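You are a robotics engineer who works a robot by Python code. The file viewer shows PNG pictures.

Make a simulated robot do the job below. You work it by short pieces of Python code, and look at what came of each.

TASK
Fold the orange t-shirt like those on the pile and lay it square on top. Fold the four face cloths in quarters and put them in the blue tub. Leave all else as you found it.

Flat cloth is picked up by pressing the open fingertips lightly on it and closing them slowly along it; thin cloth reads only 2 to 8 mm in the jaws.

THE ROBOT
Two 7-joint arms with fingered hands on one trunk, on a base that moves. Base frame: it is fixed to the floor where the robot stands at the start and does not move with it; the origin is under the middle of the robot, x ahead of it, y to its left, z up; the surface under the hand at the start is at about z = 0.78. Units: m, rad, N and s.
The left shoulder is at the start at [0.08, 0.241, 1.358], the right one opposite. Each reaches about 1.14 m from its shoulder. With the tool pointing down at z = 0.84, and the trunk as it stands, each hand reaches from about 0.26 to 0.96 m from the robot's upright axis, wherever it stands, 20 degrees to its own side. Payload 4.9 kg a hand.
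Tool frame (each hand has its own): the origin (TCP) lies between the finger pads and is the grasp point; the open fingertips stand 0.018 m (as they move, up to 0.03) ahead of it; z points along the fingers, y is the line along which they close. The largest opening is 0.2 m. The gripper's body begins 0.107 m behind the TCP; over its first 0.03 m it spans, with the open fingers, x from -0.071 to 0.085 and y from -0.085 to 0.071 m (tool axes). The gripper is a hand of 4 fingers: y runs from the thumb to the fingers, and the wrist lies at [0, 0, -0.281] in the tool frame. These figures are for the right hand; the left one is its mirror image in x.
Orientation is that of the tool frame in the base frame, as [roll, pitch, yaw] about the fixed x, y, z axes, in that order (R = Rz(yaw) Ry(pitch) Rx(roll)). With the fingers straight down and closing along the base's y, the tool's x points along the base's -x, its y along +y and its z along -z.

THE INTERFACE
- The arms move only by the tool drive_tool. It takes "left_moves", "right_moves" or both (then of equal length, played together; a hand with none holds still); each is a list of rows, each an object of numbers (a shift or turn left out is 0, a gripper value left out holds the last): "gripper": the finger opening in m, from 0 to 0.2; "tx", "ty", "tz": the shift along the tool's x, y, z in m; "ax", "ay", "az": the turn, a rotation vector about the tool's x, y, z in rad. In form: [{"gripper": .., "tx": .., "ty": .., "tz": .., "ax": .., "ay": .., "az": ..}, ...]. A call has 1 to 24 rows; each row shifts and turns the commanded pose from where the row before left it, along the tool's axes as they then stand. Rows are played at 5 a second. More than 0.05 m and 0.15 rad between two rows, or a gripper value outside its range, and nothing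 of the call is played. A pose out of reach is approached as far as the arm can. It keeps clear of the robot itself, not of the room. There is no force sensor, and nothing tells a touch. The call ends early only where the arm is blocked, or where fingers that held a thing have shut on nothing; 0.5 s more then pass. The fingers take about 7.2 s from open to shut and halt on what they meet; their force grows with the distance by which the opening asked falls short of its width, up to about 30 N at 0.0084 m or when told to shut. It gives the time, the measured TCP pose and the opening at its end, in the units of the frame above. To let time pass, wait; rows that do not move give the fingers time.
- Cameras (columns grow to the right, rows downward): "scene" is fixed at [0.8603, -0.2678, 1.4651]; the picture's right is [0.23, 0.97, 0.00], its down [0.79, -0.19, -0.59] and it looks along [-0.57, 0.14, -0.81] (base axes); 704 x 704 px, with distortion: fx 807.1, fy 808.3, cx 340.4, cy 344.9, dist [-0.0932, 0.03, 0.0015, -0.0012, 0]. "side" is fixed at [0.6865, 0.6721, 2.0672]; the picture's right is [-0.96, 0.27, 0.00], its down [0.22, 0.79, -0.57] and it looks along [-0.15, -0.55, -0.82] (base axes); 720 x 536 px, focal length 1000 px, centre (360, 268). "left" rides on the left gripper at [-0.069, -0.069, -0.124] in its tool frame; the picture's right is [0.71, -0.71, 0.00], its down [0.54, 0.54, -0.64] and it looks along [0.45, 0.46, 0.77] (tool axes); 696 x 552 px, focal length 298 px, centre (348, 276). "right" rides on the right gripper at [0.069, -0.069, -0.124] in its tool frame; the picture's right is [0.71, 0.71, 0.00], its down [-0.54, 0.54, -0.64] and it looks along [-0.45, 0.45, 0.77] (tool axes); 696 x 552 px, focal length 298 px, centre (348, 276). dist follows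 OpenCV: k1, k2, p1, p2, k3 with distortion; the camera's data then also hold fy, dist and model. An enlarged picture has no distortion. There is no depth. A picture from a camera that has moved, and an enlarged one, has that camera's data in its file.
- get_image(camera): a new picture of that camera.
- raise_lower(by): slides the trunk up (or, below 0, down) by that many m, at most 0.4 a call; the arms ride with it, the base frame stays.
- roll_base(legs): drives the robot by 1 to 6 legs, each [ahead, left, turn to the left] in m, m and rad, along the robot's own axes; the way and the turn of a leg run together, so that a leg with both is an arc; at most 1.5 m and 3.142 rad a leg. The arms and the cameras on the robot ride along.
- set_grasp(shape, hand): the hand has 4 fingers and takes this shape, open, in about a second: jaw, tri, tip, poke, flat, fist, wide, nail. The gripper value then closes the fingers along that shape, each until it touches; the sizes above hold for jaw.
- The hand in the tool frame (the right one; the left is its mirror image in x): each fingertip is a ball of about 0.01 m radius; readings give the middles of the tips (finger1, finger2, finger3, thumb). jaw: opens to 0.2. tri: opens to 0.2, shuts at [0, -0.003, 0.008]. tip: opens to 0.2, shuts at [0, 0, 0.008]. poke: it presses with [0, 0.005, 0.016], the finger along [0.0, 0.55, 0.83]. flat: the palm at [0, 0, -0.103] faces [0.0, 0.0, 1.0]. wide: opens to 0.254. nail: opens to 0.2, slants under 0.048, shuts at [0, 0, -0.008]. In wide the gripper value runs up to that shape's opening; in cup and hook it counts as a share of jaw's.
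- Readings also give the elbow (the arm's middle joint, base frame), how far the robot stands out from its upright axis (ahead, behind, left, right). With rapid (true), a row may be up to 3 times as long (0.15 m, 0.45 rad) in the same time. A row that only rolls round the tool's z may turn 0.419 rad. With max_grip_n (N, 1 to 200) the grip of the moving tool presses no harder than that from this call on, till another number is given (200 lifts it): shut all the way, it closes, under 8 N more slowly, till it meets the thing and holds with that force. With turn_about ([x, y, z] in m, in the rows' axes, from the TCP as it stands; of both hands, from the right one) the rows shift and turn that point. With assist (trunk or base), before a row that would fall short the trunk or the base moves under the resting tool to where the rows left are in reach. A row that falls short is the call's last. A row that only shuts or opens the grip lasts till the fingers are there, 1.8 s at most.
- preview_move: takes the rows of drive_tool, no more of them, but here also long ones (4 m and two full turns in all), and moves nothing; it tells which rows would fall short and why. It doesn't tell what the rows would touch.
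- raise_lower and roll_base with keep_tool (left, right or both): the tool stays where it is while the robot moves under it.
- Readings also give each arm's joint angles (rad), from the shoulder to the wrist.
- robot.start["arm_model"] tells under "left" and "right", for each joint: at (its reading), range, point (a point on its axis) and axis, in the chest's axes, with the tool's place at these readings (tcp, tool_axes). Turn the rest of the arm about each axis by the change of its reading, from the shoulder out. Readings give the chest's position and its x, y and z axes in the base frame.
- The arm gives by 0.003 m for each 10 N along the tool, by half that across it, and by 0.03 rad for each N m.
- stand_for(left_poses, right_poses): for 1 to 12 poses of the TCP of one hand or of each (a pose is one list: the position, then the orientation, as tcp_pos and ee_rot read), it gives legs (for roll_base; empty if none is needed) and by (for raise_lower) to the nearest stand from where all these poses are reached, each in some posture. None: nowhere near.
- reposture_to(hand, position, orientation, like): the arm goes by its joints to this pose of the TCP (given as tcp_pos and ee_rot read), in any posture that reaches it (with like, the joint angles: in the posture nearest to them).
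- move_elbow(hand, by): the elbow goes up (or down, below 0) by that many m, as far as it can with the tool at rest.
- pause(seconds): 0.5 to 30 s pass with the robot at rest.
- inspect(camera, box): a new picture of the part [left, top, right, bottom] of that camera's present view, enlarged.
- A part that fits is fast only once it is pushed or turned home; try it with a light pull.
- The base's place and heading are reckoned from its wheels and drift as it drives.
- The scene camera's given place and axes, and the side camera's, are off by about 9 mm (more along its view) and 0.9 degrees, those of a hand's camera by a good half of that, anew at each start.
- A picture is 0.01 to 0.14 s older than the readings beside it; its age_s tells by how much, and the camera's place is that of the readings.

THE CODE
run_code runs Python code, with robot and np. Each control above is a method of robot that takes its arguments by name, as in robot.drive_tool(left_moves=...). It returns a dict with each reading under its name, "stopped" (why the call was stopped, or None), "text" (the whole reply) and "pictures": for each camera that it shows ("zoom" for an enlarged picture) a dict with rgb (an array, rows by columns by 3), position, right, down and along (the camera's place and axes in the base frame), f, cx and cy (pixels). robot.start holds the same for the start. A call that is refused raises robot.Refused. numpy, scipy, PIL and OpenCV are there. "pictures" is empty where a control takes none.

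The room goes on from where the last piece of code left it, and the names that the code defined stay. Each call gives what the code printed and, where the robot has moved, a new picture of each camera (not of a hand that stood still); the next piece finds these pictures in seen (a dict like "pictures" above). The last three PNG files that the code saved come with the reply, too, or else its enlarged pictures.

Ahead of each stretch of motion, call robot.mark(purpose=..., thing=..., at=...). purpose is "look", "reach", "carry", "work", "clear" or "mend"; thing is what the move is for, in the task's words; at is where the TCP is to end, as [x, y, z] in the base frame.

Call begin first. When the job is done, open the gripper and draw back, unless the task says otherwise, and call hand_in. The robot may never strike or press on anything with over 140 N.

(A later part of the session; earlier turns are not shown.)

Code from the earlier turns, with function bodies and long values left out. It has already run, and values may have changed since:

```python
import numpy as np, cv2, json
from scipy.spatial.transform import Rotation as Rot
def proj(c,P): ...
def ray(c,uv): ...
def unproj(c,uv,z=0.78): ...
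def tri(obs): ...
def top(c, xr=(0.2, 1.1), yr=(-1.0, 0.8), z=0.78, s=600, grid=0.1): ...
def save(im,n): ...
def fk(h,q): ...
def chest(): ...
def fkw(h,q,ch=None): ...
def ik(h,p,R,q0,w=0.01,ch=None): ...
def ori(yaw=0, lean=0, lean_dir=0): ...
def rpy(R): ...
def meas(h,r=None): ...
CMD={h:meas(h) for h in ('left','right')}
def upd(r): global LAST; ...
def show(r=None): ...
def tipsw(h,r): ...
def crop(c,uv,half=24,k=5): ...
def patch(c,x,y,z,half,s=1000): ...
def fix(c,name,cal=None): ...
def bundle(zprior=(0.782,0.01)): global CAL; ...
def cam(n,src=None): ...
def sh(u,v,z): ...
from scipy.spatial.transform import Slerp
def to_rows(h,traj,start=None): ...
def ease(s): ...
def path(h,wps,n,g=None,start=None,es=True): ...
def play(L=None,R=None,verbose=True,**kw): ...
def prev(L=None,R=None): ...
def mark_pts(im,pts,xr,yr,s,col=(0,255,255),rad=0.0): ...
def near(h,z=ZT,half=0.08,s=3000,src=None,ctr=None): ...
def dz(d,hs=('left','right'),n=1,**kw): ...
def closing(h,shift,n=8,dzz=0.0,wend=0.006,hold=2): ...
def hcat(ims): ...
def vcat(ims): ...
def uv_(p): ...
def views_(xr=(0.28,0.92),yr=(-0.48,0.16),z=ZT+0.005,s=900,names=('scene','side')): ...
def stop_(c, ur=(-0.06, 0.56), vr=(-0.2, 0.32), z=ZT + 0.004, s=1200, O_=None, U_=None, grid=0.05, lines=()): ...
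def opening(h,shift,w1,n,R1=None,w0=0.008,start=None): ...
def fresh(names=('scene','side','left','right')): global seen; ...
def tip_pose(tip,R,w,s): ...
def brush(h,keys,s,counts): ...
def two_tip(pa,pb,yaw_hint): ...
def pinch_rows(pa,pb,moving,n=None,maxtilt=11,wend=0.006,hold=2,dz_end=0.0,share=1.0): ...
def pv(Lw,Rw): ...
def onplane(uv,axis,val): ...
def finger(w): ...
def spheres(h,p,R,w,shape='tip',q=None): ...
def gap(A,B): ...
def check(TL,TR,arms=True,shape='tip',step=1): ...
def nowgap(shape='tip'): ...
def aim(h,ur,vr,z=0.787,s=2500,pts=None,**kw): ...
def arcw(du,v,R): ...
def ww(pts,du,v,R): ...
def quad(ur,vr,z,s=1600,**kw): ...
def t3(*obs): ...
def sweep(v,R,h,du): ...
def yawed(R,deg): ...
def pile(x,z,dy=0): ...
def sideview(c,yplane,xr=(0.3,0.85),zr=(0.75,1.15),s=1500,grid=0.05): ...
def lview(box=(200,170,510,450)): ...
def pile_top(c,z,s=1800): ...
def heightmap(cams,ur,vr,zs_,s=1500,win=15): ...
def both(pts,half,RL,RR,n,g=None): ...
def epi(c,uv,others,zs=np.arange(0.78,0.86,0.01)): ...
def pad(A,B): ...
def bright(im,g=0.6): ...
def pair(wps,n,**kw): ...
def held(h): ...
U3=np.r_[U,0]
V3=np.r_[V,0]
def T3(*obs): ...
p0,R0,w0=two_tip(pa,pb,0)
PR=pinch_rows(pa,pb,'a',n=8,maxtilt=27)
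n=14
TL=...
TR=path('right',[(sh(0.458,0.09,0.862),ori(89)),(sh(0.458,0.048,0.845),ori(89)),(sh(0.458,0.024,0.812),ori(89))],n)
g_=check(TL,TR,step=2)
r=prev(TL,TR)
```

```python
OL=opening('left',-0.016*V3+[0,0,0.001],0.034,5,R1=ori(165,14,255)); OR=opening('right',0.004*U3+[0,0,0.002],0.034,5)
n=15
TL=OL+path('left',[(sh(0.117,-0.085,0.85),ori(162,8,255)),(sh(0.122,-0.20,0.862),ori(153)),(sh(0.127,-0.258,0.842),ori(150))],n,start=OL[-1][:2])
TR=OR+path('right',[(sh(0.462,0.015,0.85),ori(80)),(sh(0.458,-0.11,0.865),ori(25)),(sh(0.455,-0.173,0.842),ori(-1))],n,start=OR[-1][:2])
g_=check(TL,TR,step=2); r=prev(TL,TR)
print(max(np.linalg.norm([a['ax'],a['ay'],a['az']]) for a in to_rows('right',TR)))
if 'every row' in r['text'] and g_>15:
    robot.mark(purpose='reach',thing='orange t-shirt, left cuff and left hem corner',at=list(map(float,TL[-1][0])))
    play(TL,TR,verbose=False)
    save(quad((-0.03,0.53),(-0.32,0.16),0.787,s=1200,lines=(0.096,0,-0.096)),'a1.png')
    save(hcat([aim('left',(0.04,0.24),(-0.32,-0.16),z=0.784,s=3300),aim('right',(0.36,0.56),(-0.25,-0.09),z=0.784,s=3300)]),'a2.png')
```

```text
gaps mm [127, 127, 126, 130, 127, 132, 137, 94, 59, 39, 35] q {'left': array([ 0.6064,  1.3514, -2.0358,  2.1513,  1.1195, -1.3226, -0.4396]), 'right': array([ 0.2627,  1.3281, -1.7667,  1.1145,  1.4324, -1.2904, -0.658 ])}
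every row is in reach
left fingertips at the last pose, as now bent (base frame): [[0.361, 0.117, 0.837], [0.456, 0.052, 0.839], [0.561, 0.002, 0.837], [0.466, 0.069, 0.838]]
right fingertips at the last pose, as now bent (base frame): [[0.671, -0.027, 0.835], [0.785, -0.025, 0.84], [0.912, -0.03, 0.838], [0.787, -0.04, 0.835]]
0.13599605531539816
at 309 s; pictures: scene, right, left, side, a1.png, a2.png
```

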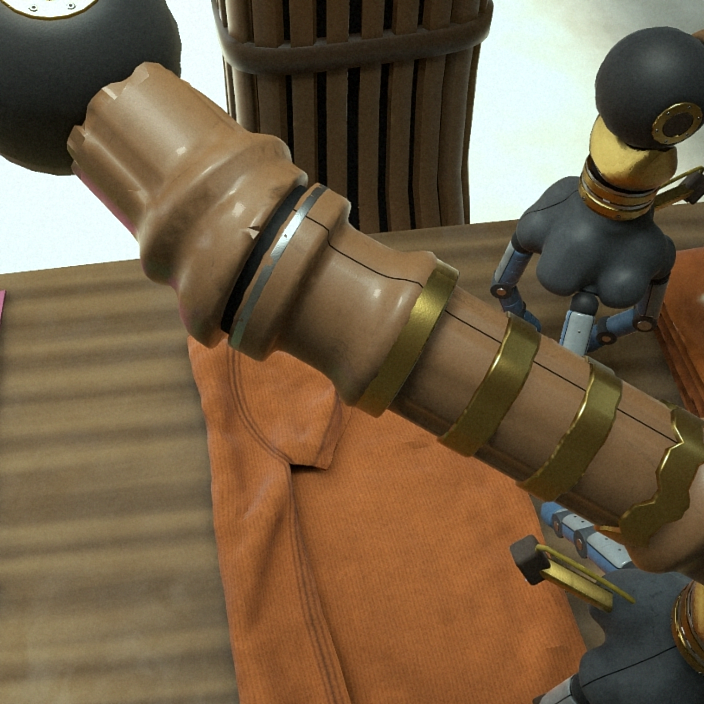

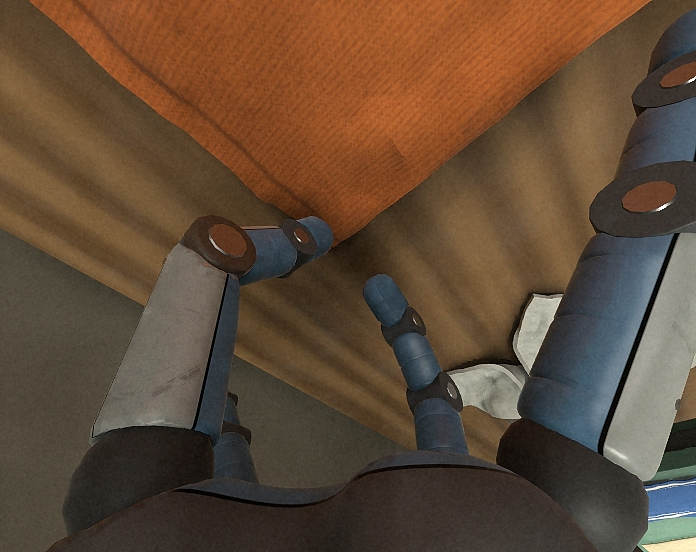

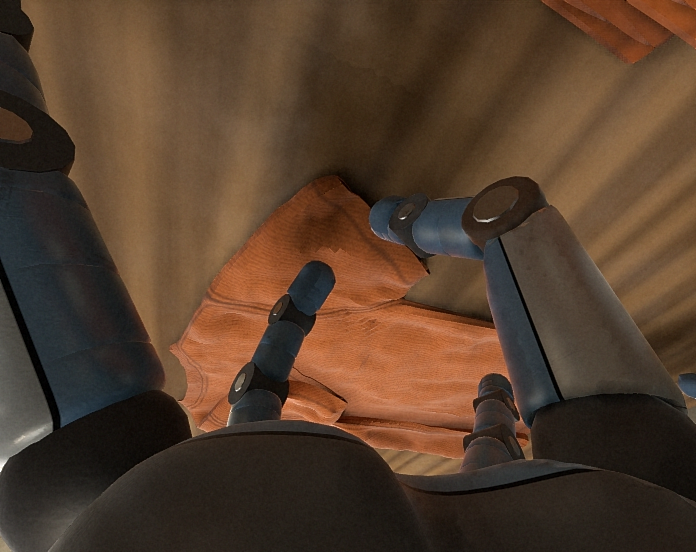

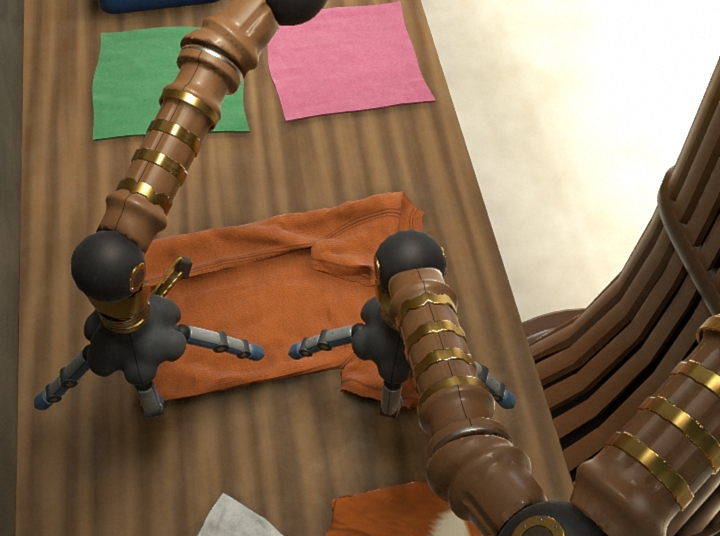

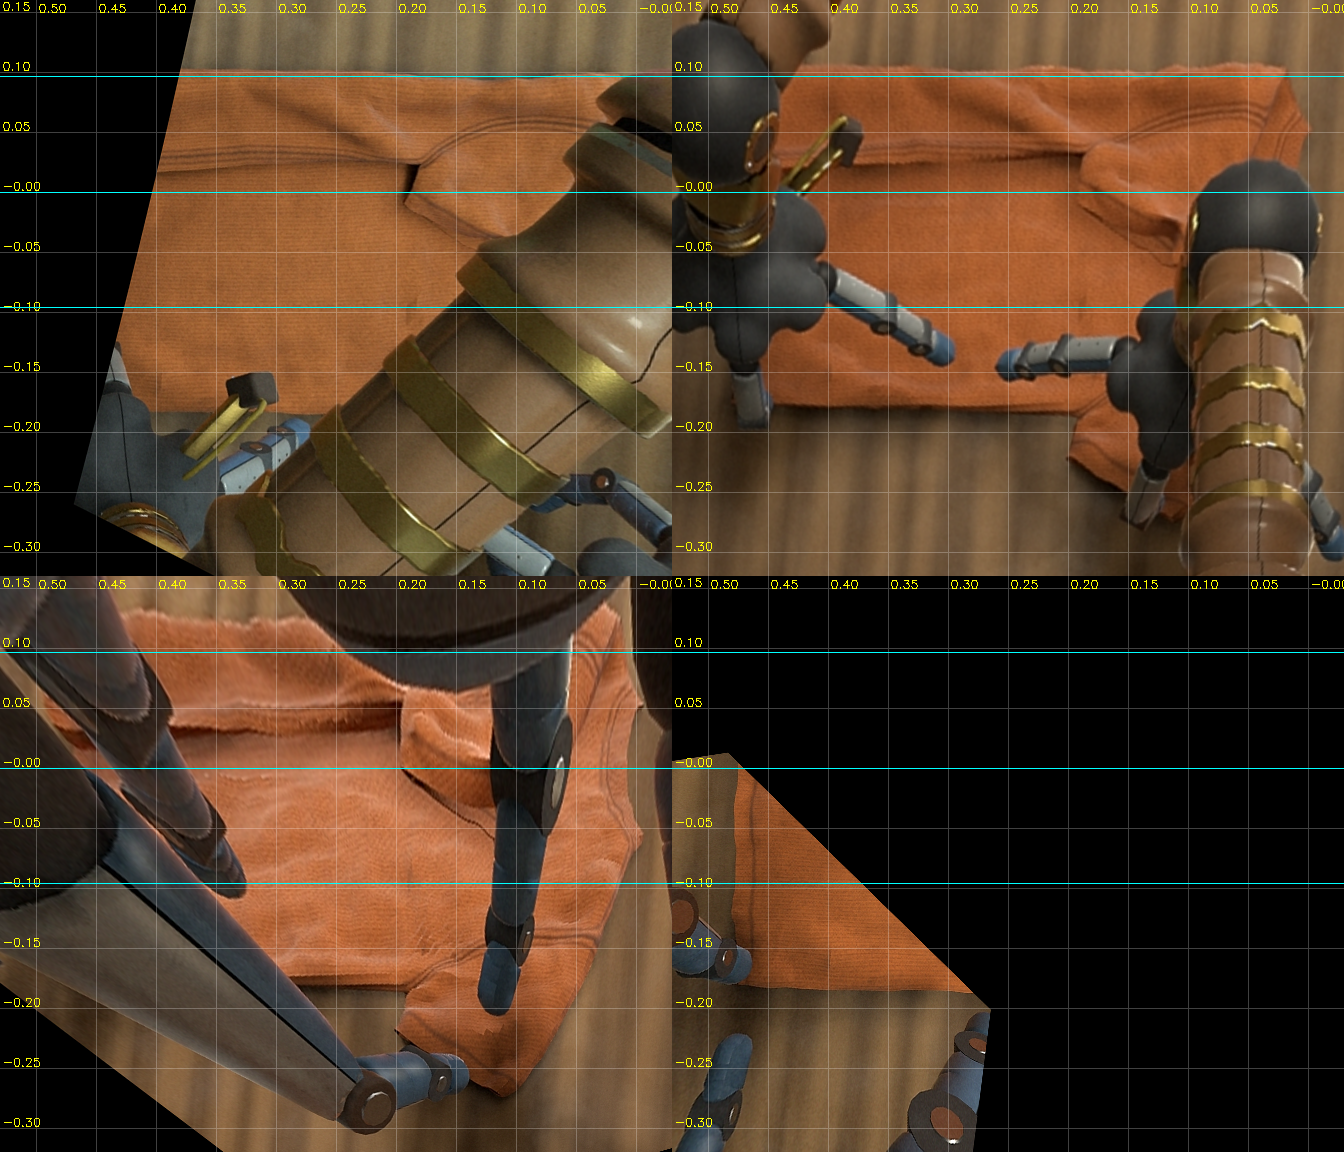

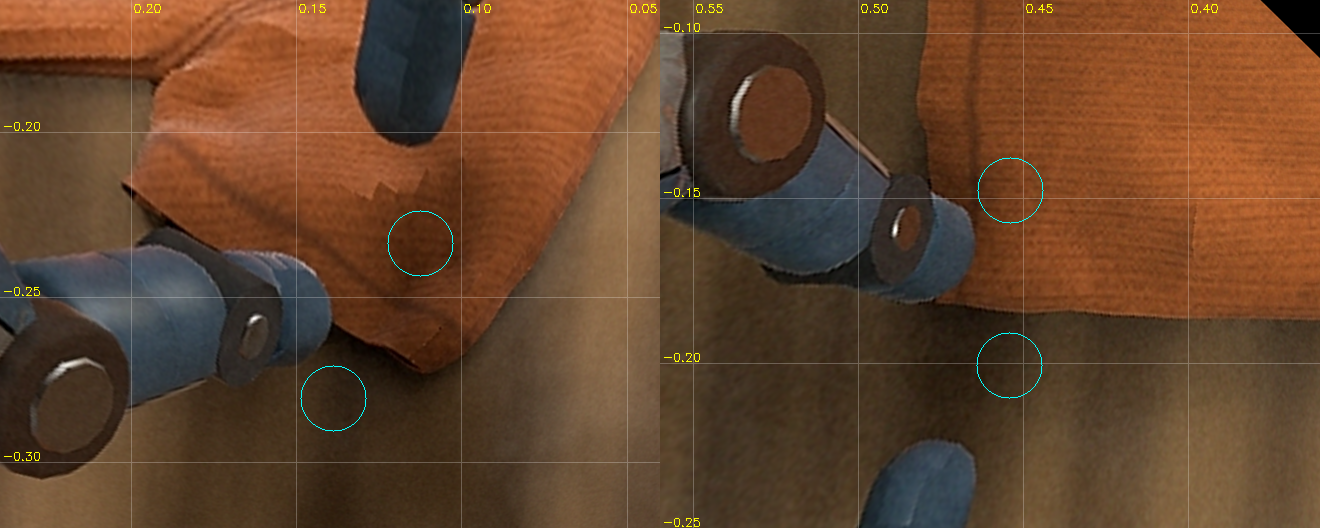

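```python
La=sh(0.141,-0.281,0.7875); Lb=sh(0.1155,-0.235,0.7890)     # left: thumb outside
Ra=sh(0.453,-0.150,0.7900); Rb=sh(0.453,-0.204,0.7882)      # right: thumb inside
pL0,RL0,wL=two_tip(La,Lb,0); pR0,RR0,wR=two_tip(Ra,Rb,0)
TL=path('left',[(pL0,RL0)],4)+pinch_rows(La,Lb,'a',n=8); TR=path('right',[(pR0,RR0)],4)+pinch_rows(Ra,Rb,'b',n=8)
g_=check(TL,TR,step=2)
robot.mark(purpose='reach',thing='orange t-shirt, pinch left cuff and left hem corner',at=list(map(float,TL[-1][0])))
if g_>15: play(TL,TR)
print(held('left'),held('right'))
```

```text
gaps mm [34, 32, 32, 34, 36, 37, 37, 37] q {'left': array([ 0.6104,  1.2831, -2.0906,  2.0788,  1.0749, -1.2394, -0.4812]), 'right': array([ 0.2126,  1.2846, -1.8075,  1.0278,  1.3919, -1.2778, -0.6664])}
t 312.5 stopped None
left [0.4557 0.0487 0.7967] err [-0.6 -0.9  0.5] rot [ 0.1 -0.1 -0.1] grip 0.0152 q [0.609, 1.285, -2.094, 2.084, 1.07, -1.239, -0.475]
right [ 0.7847 -0.0382  0.797 ] err [-1.1  1.2 -0.1] rot [0.2 0.2 0.3] grip 0.0167 q [0.215, 1.278, -1.794, 1.035, 1.377, -1.286, -0.667]
left tips [[-0.1154, 0.0, 0.0075], [0.0001, 0.0069, 0.0015], [0.1162, -0.0001, 0.0058], [0.0, -0.0106, 0.0054]]
right tips [[0.1159, 0.0004, 0.0065], [-0.0006, 0.0074, 0.0024], [-0.116, -0.0002, 0.0062], [-0.0002, -0.0114, 0.0051]]
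True True
at 313 s; pictures: scene, right, left, side
```

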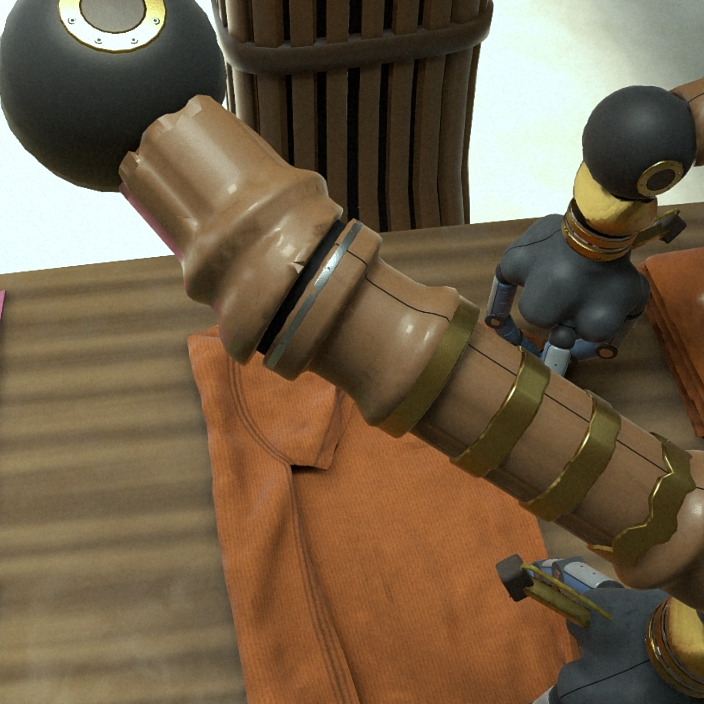

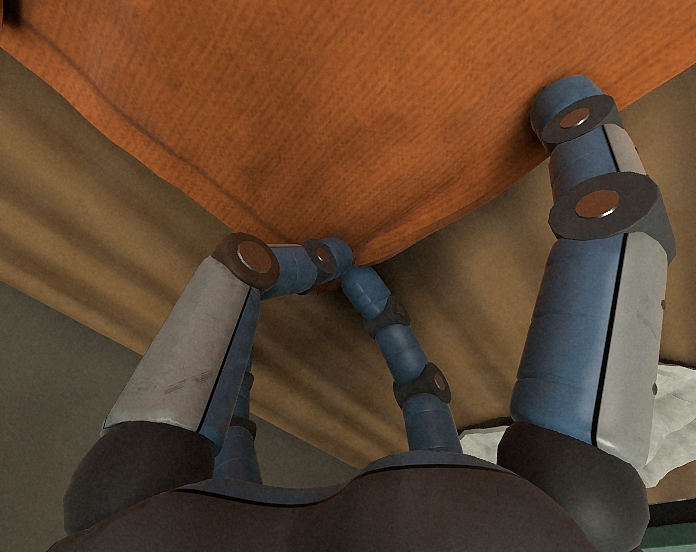

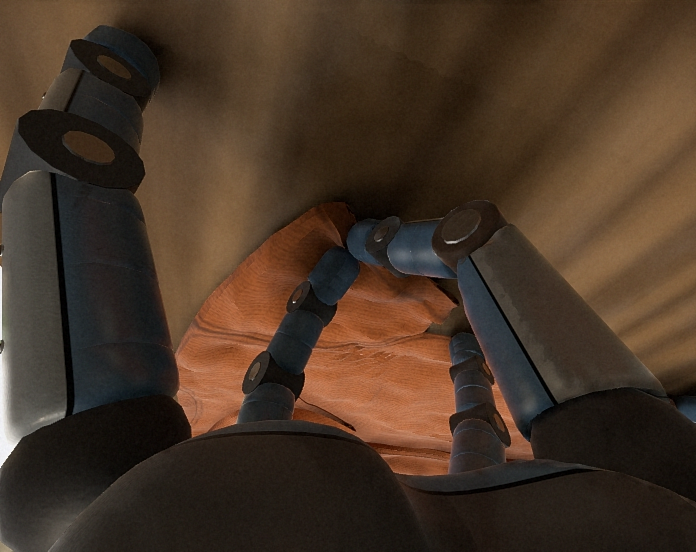

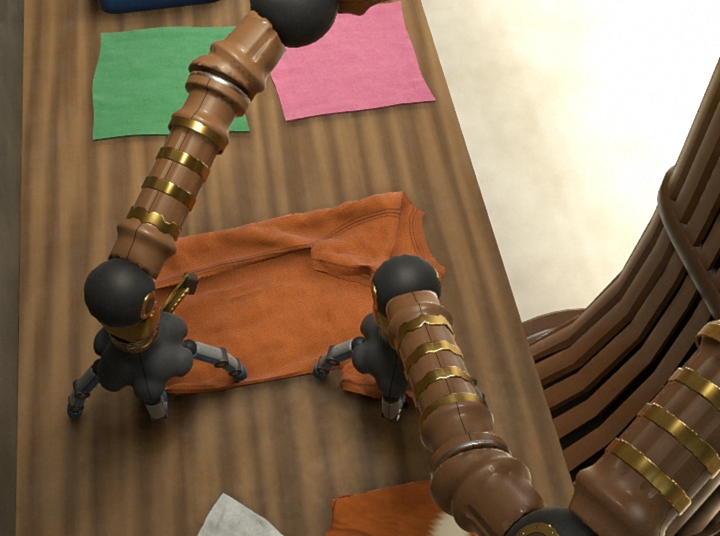

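```python
n=18
uL,vL=uv_(CMD['left'][0]); uR,vR=uv_(CMD['right'][0]); print(uL,vL,uR,vR)
TL=[];TR=[]
RLs_=CMD['left'][1]; RRs_=CMD['right'][1]
for i in range(1,n+1):
    t=ease(i/n); a=np.pi*t
    def arc(v0,v1,z0,z1,hh): return (v0+v1)/2+(v0-v1)/2*np.cos(a), z0+(z1-z0)*t+hh*np.sin(a)
    v,z=arc(vL,0.038,0.797,0.824,0.120); k=min(1,t/0.55); k=k*k*(3-2*k)
    TL.append((sh(uL,v,z),Slerp([0,1],Rot.from_matrix([RLs_,ori(205,10*t,270)]))(k).as_matrix(),None))
    v,z=arc(vR,-0.032,0.797,0.812,0.056); k=min(1,t/0.45); k=k*k*(3-2*k)
    TR.append((sh(uR,v,z),Slerp([0,1],Rot.from_matrix([RRs_,ori(-30)]))(k).as_matrix(),None))
print(max(np.linalg.norm([a['ax'],a['ay'],a['az']]) for a in to_rows('left',TL)),max(np.linalg.norm([a['tx'],a['ty'],a['tz']]) for a in to_rows('left',TL)))
g_=check(TL,TR,step=2); r=prev(TL,TR)
```

```text
0.12201613458816737 -0.24675459572767444 0.45300000000000007 -0.1635226548886529
0.1725061973518981 0.03232765545719008
gaps mm [37, 36, 42, 60, 75, 77, 80, 83, 83, 83] q {'left': array([ 0.0576,  1.0987, -1.7311,  1.7252,  1.0511, -1.3296,  0.5939]), 'right': array([ 0.5129,  1.2801, -1.7858,  1.2131,  1.3641, -1.2729, -0.2845])}
every row is in reach
left fingertips at the last pose, as now bent (base frame): [[0.346, -0.285, 0.827], [0.453, -0.242, 0.824], [0.555, -0.189, 0.811], [0.446, -0.227, 0.818]]
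right fingertips at the last pose, as now bent (base frame): [[0.682, -0.112, 0.806], [0.787, -0.164, 0.81], [0.884, -0.227, 0.806], [0.777, -0.18, 0.807]]
at 313 s; pictures: scene, side
```

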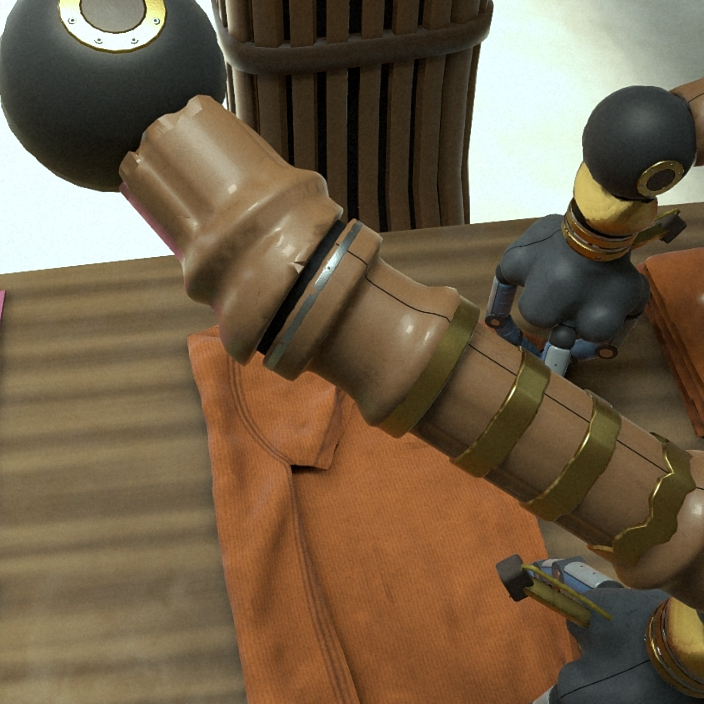

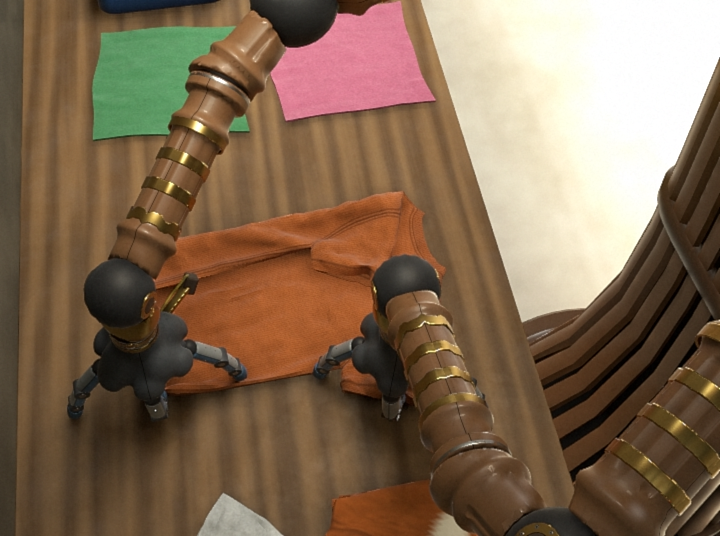

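```python
n=22
TL=[];TR=[]
def ss(x): x=min(1,max(0,x)); return x*x*(3-2*x)
def leaned(R,lean,dirn):
    a=np.radians(dirn); return Rot.from_rotvec(np.array([np.sin(a),-np.cos(a),0])*np.radians(lean)).as_matrix()@R
for i in range(1,n+1):
    t=ease(i/n); a=np.pi*t
    def arc(v0,v1,z0,z1,hh): return (v0+v1)/2+(v0-v1)/2*np.cos(a), z0+(z1-z0)*t+hh*np.sin(a)
    v,z=arc(vL,0.038,0.797,0.826,0.119)
    TL.append((sh(uL,v,z),leaned(Slerp([0,1],Rot.from_matrix([RLs_,ori(205)]))(ss(t/0.58)).as_matrix(),20*ss((t-0.4)/0.6),115),None))
    v,z=arc(vR,-0.032,0.797,0.814,0.055)
    TR.append((sh(uR,v,z),leaned(Slerp([0,1],Rot.from_matrix([RRs_,ori(-30)]))(ss(t/0.45)).as_matrix(),20*ss((t-0.4)/0.6),60),None))
print(max(np.linalg.norm([a['ax'],a['ay'],a['az']]) for a in to_rows('left',TL)))
g_=check(TL,TR,step=2); r=prev(TL,TR)
if 'every row' in r['text'] and g_>15:
    robot.mark(purpose='work',thing='orange t-shirt, fold the left side over',at=list(map(float,TL[-1][0])))
    play(TL,TR)
    save(quad((-0.03,0.53),(-0.2,0.16),0.795,s=1250,lines=(0.098,0,-0.094)),'a1.png')
```

```text
0.13605704205902158
gaps mm [37, 36, 38, 48, 65, 76, 77, 54, 22, 6, 4, 5] q {'left': array([-0.3048,  1.2006, -1.6841,  1.239 ,  1.4045, -1.6663,  0.457 ]), 'right': array([ 0.7491,  1.1801, -1.7368,  1.3968,  1.3353, -1.0227, -0.3753])}
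every row is in reach
left fingertips at the last pose, as now bent (base frame): [[0.345, -0.282, 0.82], [0.453, -0.241, 0.823], [0.555, -0.185, 0.821], [0.446, -0.225, 0.826]]
right fingertips at the last pose, as now bent (base frame): [[0.683, -0.11, 0.808], [0.787, -0.163, 0.814], [0.885, -0.225, 0.808], [0.778, -0.178, 0.805]]
at 313 s; pictures: scene, side
```

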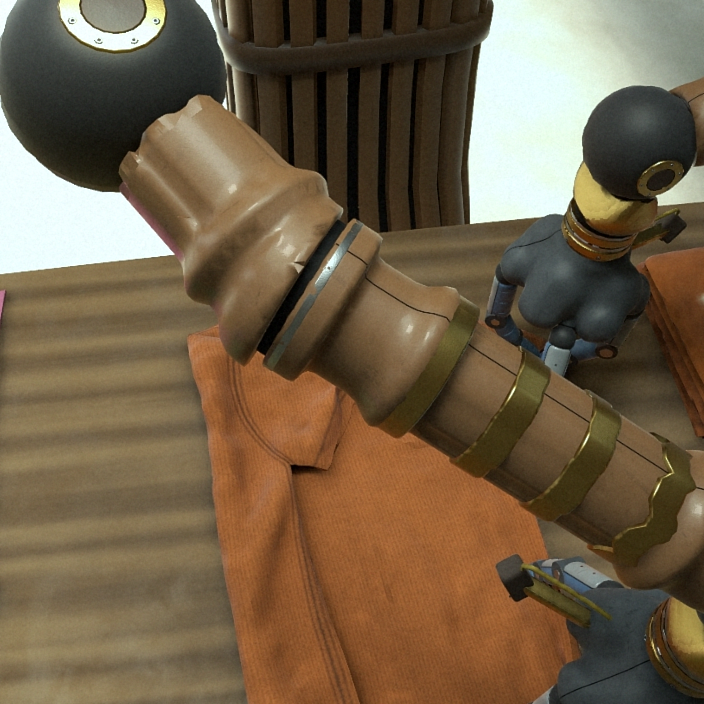

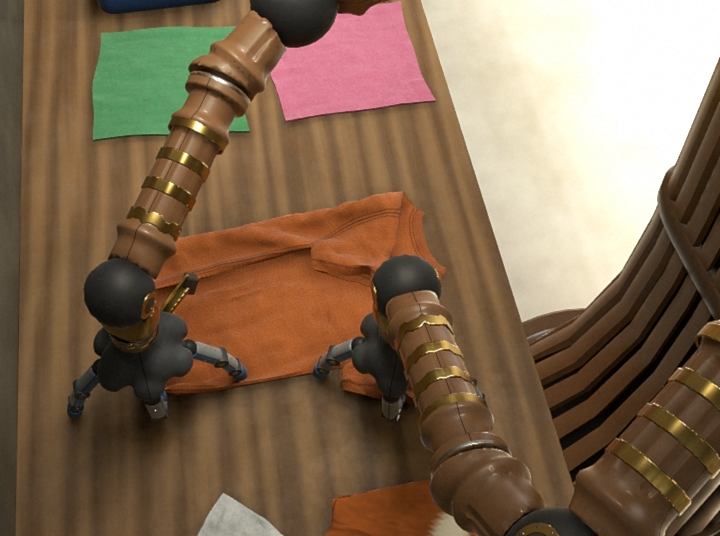

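```python
TL=[];TR=[]
for i in range(1,n+1):
    t=ease(i/n); a=np.pi*t
    def arc(v0,v1,z0,z1,hh): return (v0+v1)/2+(v0-v1)/2*np.cos(a), z0+(z1-z0)*t+hh*np.sin(a)
    v,z=arc(vL,0.038,0.797,0.825,0.119)
    TL.append((sh(uL,v,z),leaned(Slerp([0,1],Rot.from_matrix([RLs_,ori(203)]))(ss(t/0.58)).as_matrix(),7*ss((t-0.4)/0.6),113),None))
    v,z=arc(vR,-0.032,0.797,0.814,0.055)
    TR.append((sh(uR,v,z),leaned(Slerp([0,1],Rot.from_matrix([RRs_,ori(-30)]))(ss(t/0.45)).as_matrix(),18*ss((t-0.4)/0.6),60),None))
g_=check(TL,TR,step=2); r=prev(TL,TR)
if 'every row' in r['text'] and g_>25:
    robot.mark(purpose='work',thing='orange t-shirt, fold the left side over',at=list(map(float,TL[-1][0])))
    play(TL,TR)
    save(quad((-0.03,0.53),(-0.2,0.16),0.795,s=1250,lines=(0.098,0,-0.094)),'a1.png')
```

```text
gaps mm [37, 36, 38, 48, 64, 75, 76, 77, 69, 58, 56, 57] q {'left': array([-0.1516,  1.1817, -1.7104,  1.4972,  1.2501, -1.5207,  0.5312]), 'right': array([ 0.7274,  1.1935, -1.7413,  1.3849,  1.3346, -1.0474, -0.3588])}
every row is in reach
left fingertips at the last pose, as now bent (base frame): [[0.344, -0.28, 0.82], [0.453, -0.242, 0.824], [0.557, -0.19, 0.821], [0.446, -0.225, 0.823]]
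right fingertips at the last pose, as now bent (base frame): [[0.683, -0.11, 0.808], [0.787, -0.163, 0.814], [0.885, -0.226, 0.808], [0.778, -0.178, 0.805]]
t 318.3 stopped None
left [ 0.4504 -0.2358  0.8271] err [-0.9 -0.7  2.1] rot [-0.2  0.  -0. ] grip 0.0149 q [-0.14, 1.159, -1.686, 1.515, 1.222, -1.543, 0.532]
right [ 0.7833 -0.1701  0.8134] err [-0.2  0.8 -0.6] rot [-0.   0.1  0.3] grip 0.0167 q [0.723, 1.203, -1.754, 1.388, 1.34, -1.04, -0.353]
left tips [[-0.1154, 0.0, 0.0075], [0.0007, 0.0084, 0.0033], [0.1162, -0.0001, 0.0058], [0.0, -0.0106, 0.0054]]
right tips [[0.115, -0.0005, 0.006], [-0.0006, 0.0074, 0.0024], [-0.116, -0.0002, 0.0062], [-0.0002, -0.0114, 0.0051]]
at 318 s; pictures: scene, right, left, side, a1.png
```

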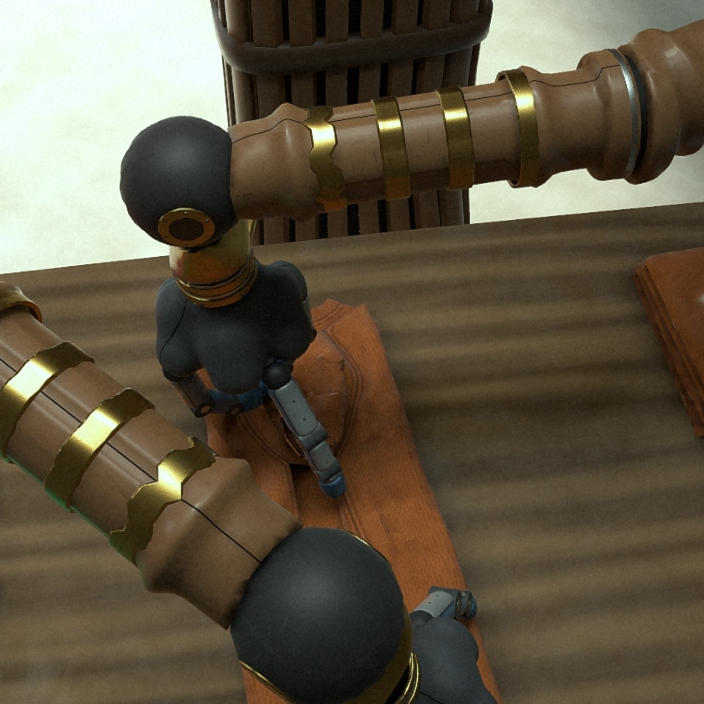

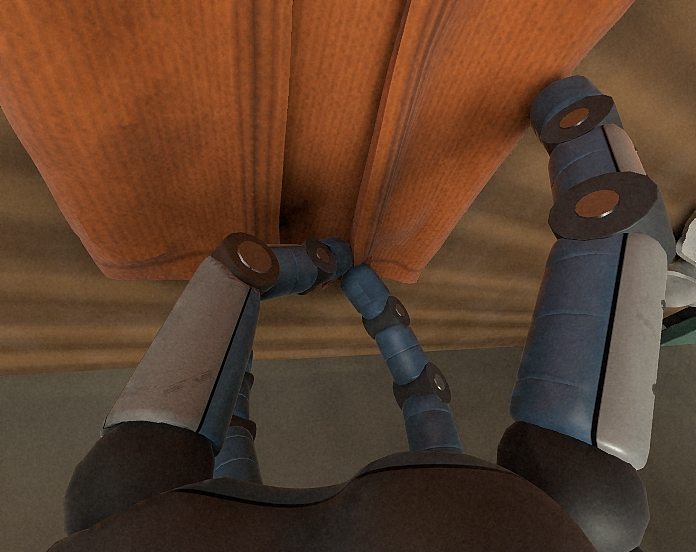

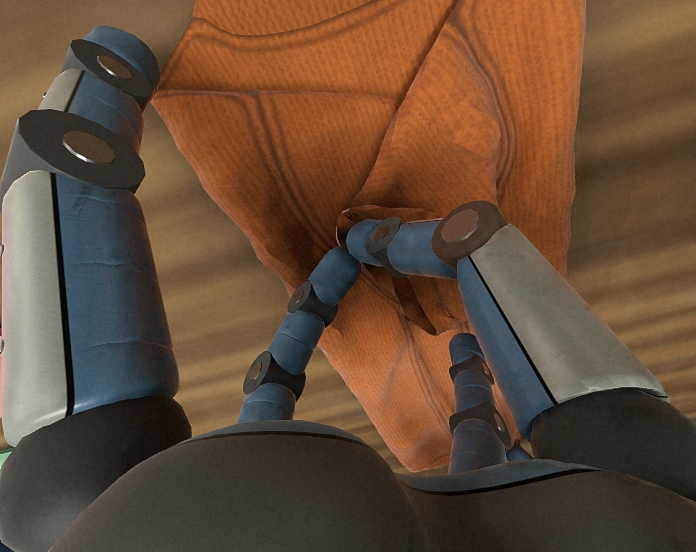

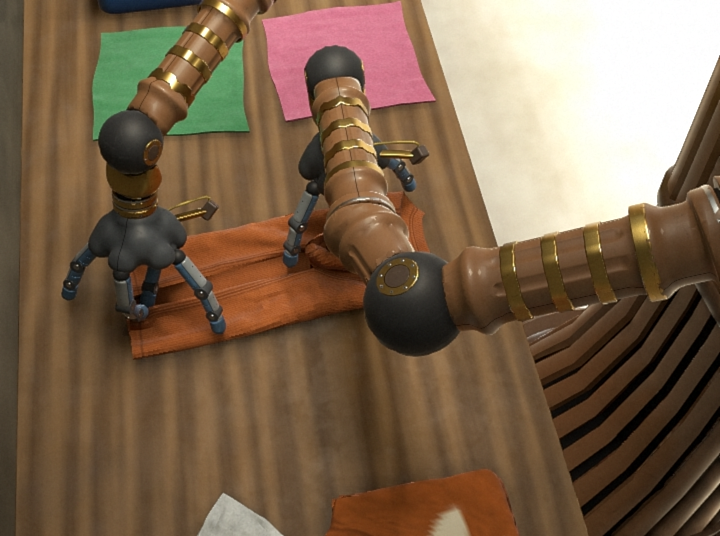

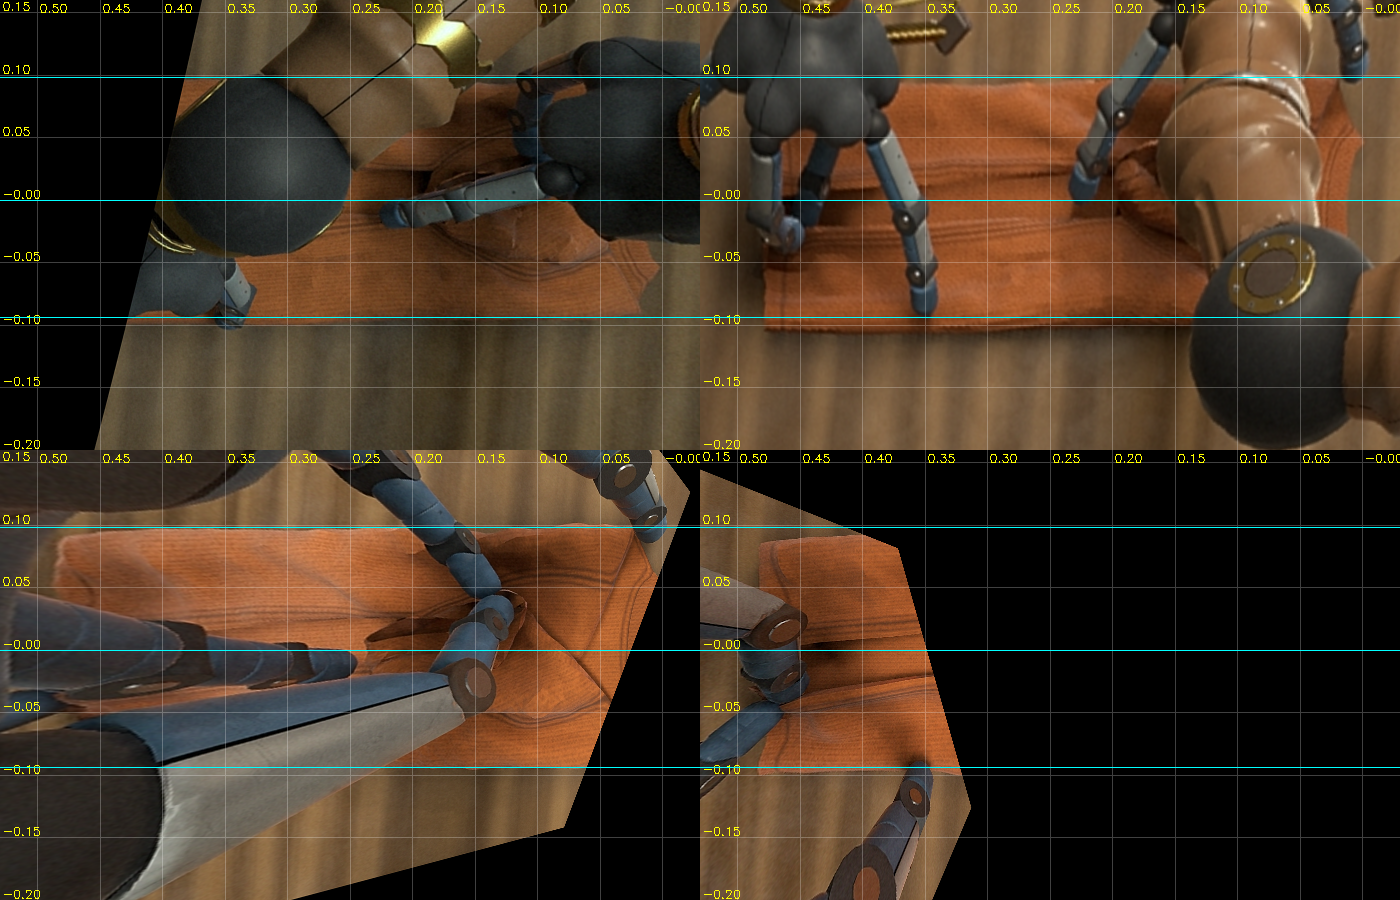

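```python
RL1=leaned(ori(200),6,290); RR1=leaned(ori(-25),6,245)
KL=[(sh(0.121,0.040,0.816),leaned(ori(202),2,292),0.020),(sh(0.116,0.066,0.812),RL1,0.032),(sh(0.113,0.082,0.824),RL1,0.036)]
KR=[(sh(0.457,-0.033,0.805),leaned(ori(-28),2,62),0.020),(sh(0.455,-0.012,0.803),RR1,0.032),(sh(0.454,0.0,0.815),RR1,0.036)]
TL=brush('left',KL,-1,[4,3,2]); TR=brush('right',KR,+1,[4,3,2])
TL+=path('left',[(TL[-1][0]+[0,0.01,0.05],ori(190))],4,start=TL[-1][:2]); TR+=path('right',[(TR[-1][0]+[-0.01,-0.01,0.06],ori(-15))],4,start=TR[-1][:2])
print([ (uv_(p).round(3),round(p[2],3),g) for p,_,g in TR])
g_=check(TL,TR,step=2); r=prev(TL,TR)
if 'every row' in r['text'] and g_>25:
    robot.mark(purpose='clear',thing='orange t-shirt, let the left flap go',at=list(map(float,TL[-1][0])))
    play(TL,TR,verbose=False)
    save(quad((-0.03,0.53),(-0.16,0.16),0.79,s=1250,lines=(0.098,0,-0.094)),'a1.png')
```

```text
[(array([ 0.452, -0.029]), np.float64(0.813), 0.012), (array([ 0.45 , -0.025]), np.float64(0.812), 0.012), (array([ 0.449, -0.02 ]), np.float64(0.812), 0.016), (array([ 0.448, -0.015]), np.float64(0.812), 0.02), (array([ 0.447, -0.007]), np.float64(0.812), 0.024), (array([0.446, 0.002]), np.float64(0.813), 0.028), (array([0.445, 0.011]), np.float64(0.814), 0.032), (array([0.444, 0.018]), np.float64(0.818), 0.034), (array([0.443, 0.025]), np.float64(0.826), 0.036), (array([0.441, 0.027]), np.float64(0.838), None), (array([0.438, 0.03 ]), np.float64(0.856), None), (array([0.435, 0.033]), np.float64(0.874), None), (array([0.433, 0.035]), np.float64(0.886), None)]
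gaps mm [63, 72, 77, 79, 74, 67, 53] q {'left': array([-0.2015,  1.2317, -1.6289,  1.5258,  1.2332, -1.5018,  0.353 ]), 'right': array([ 0.6836,  1.3901, -1.7855,  1.414 ,  1.421 , -1.3325, -0.5411])}
every row is in reach
left fingertips at the last pose, as now bent (base frame): [[0.337, -0.315, 0.88], [0.452, -0.302, 0.884], [0.564, -0.275, 0.881], [0.448, -0.284, 0.882]]
right fingertips at the last pose, as now bent (base frame): [[0.651, -0.207, 0.88], [0.764, -0.229, 0.884], [0.875, -0.266, 0.879], [0.759, -0.248, 0.881]]
at 322 s; pictures: scene, right, left, side, a1.png
```

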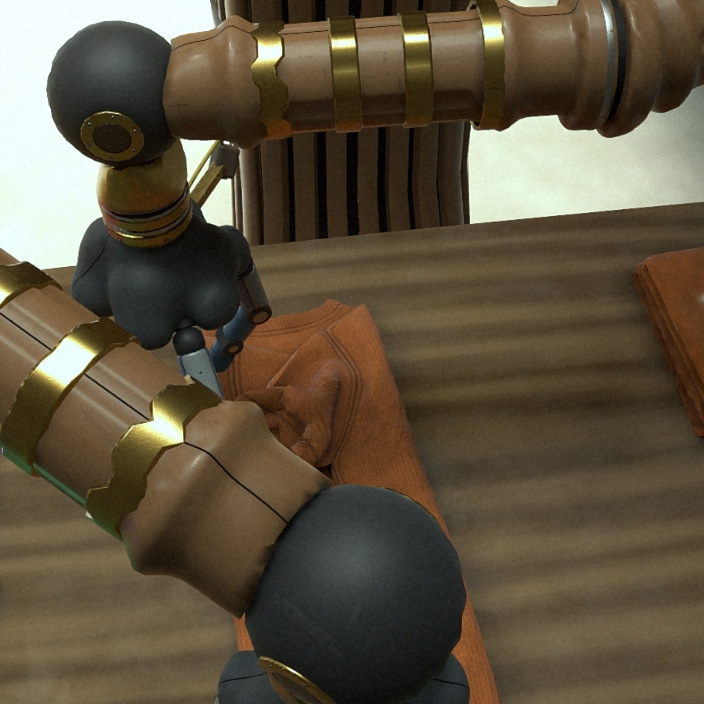

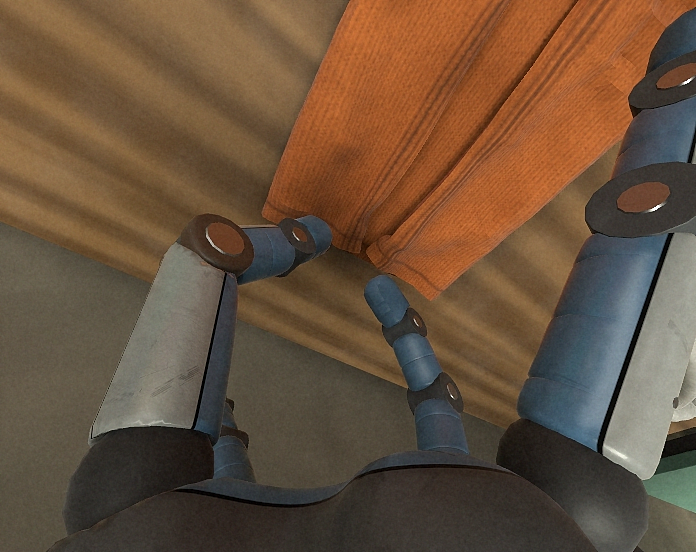

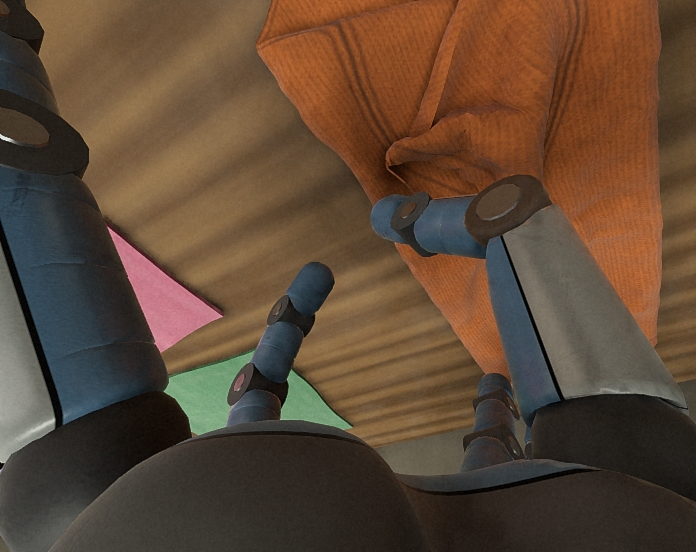

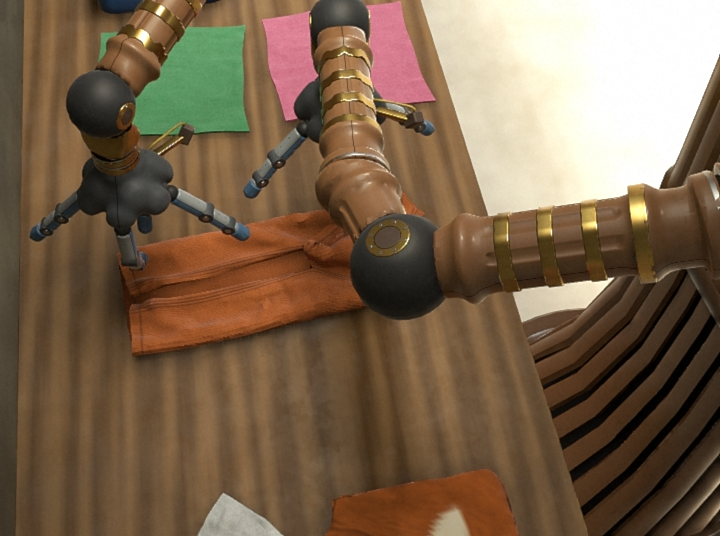

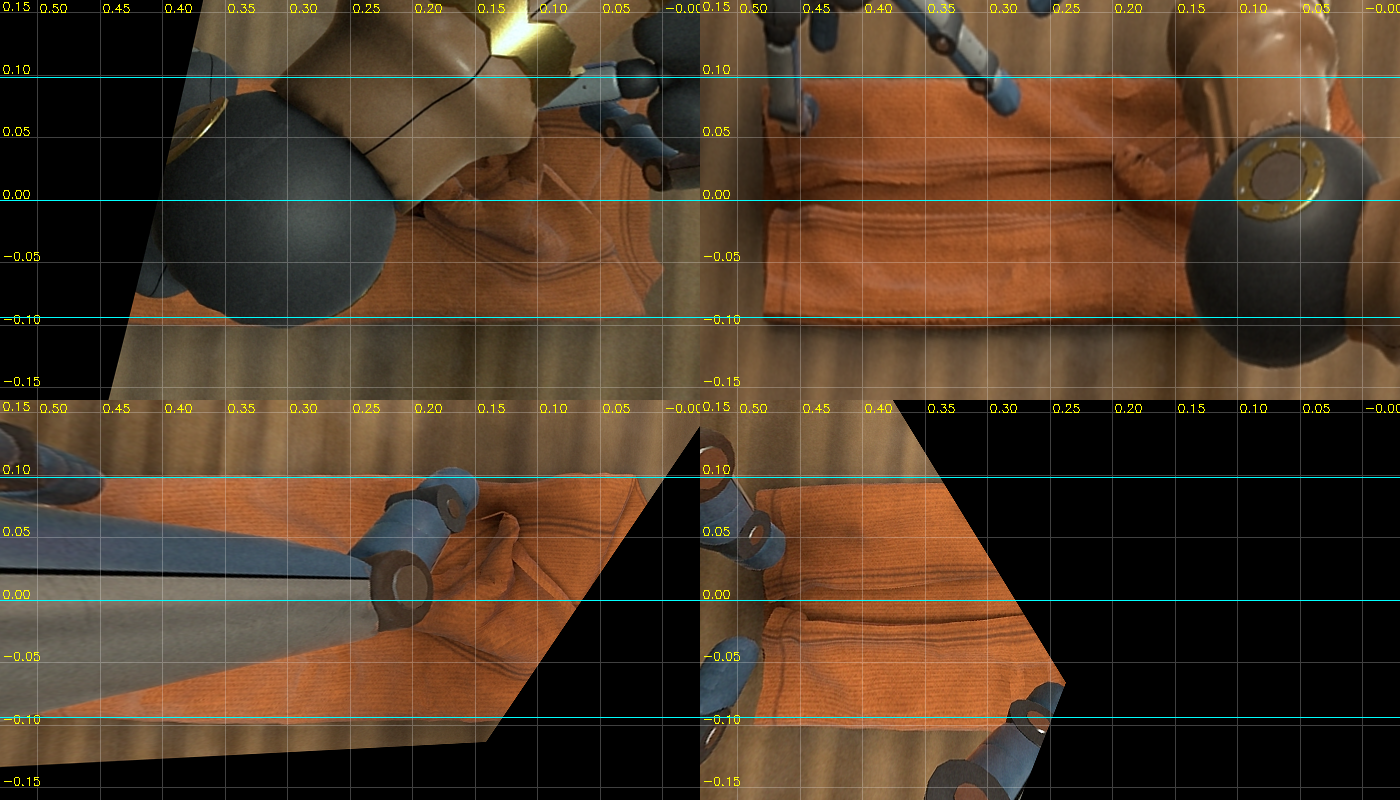

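```python
z4=robot.inspect(camera='left',box=[330,20,590,230])['pictures']['zoom']; Z4=fix(z4,'left'); save(bright(z4['rgb'],0.8),'a2.png')
z1=robot.inspect(camera='scene',box=[215,290,415,490])['pictures']['zoom']; Z1=fix(z1,'scene'); save(bright(z1['rgb'],0.7),'a3.png')
save(hcat([bright(stop_(c,(0.0,0.25),(-0.11,0.11),0.80,2800),0.8) for c in (Z1,cam('left'))]),'a1.png')
```

```text
at 322 s; pictures: a2.png, a3.png, a1.png
```

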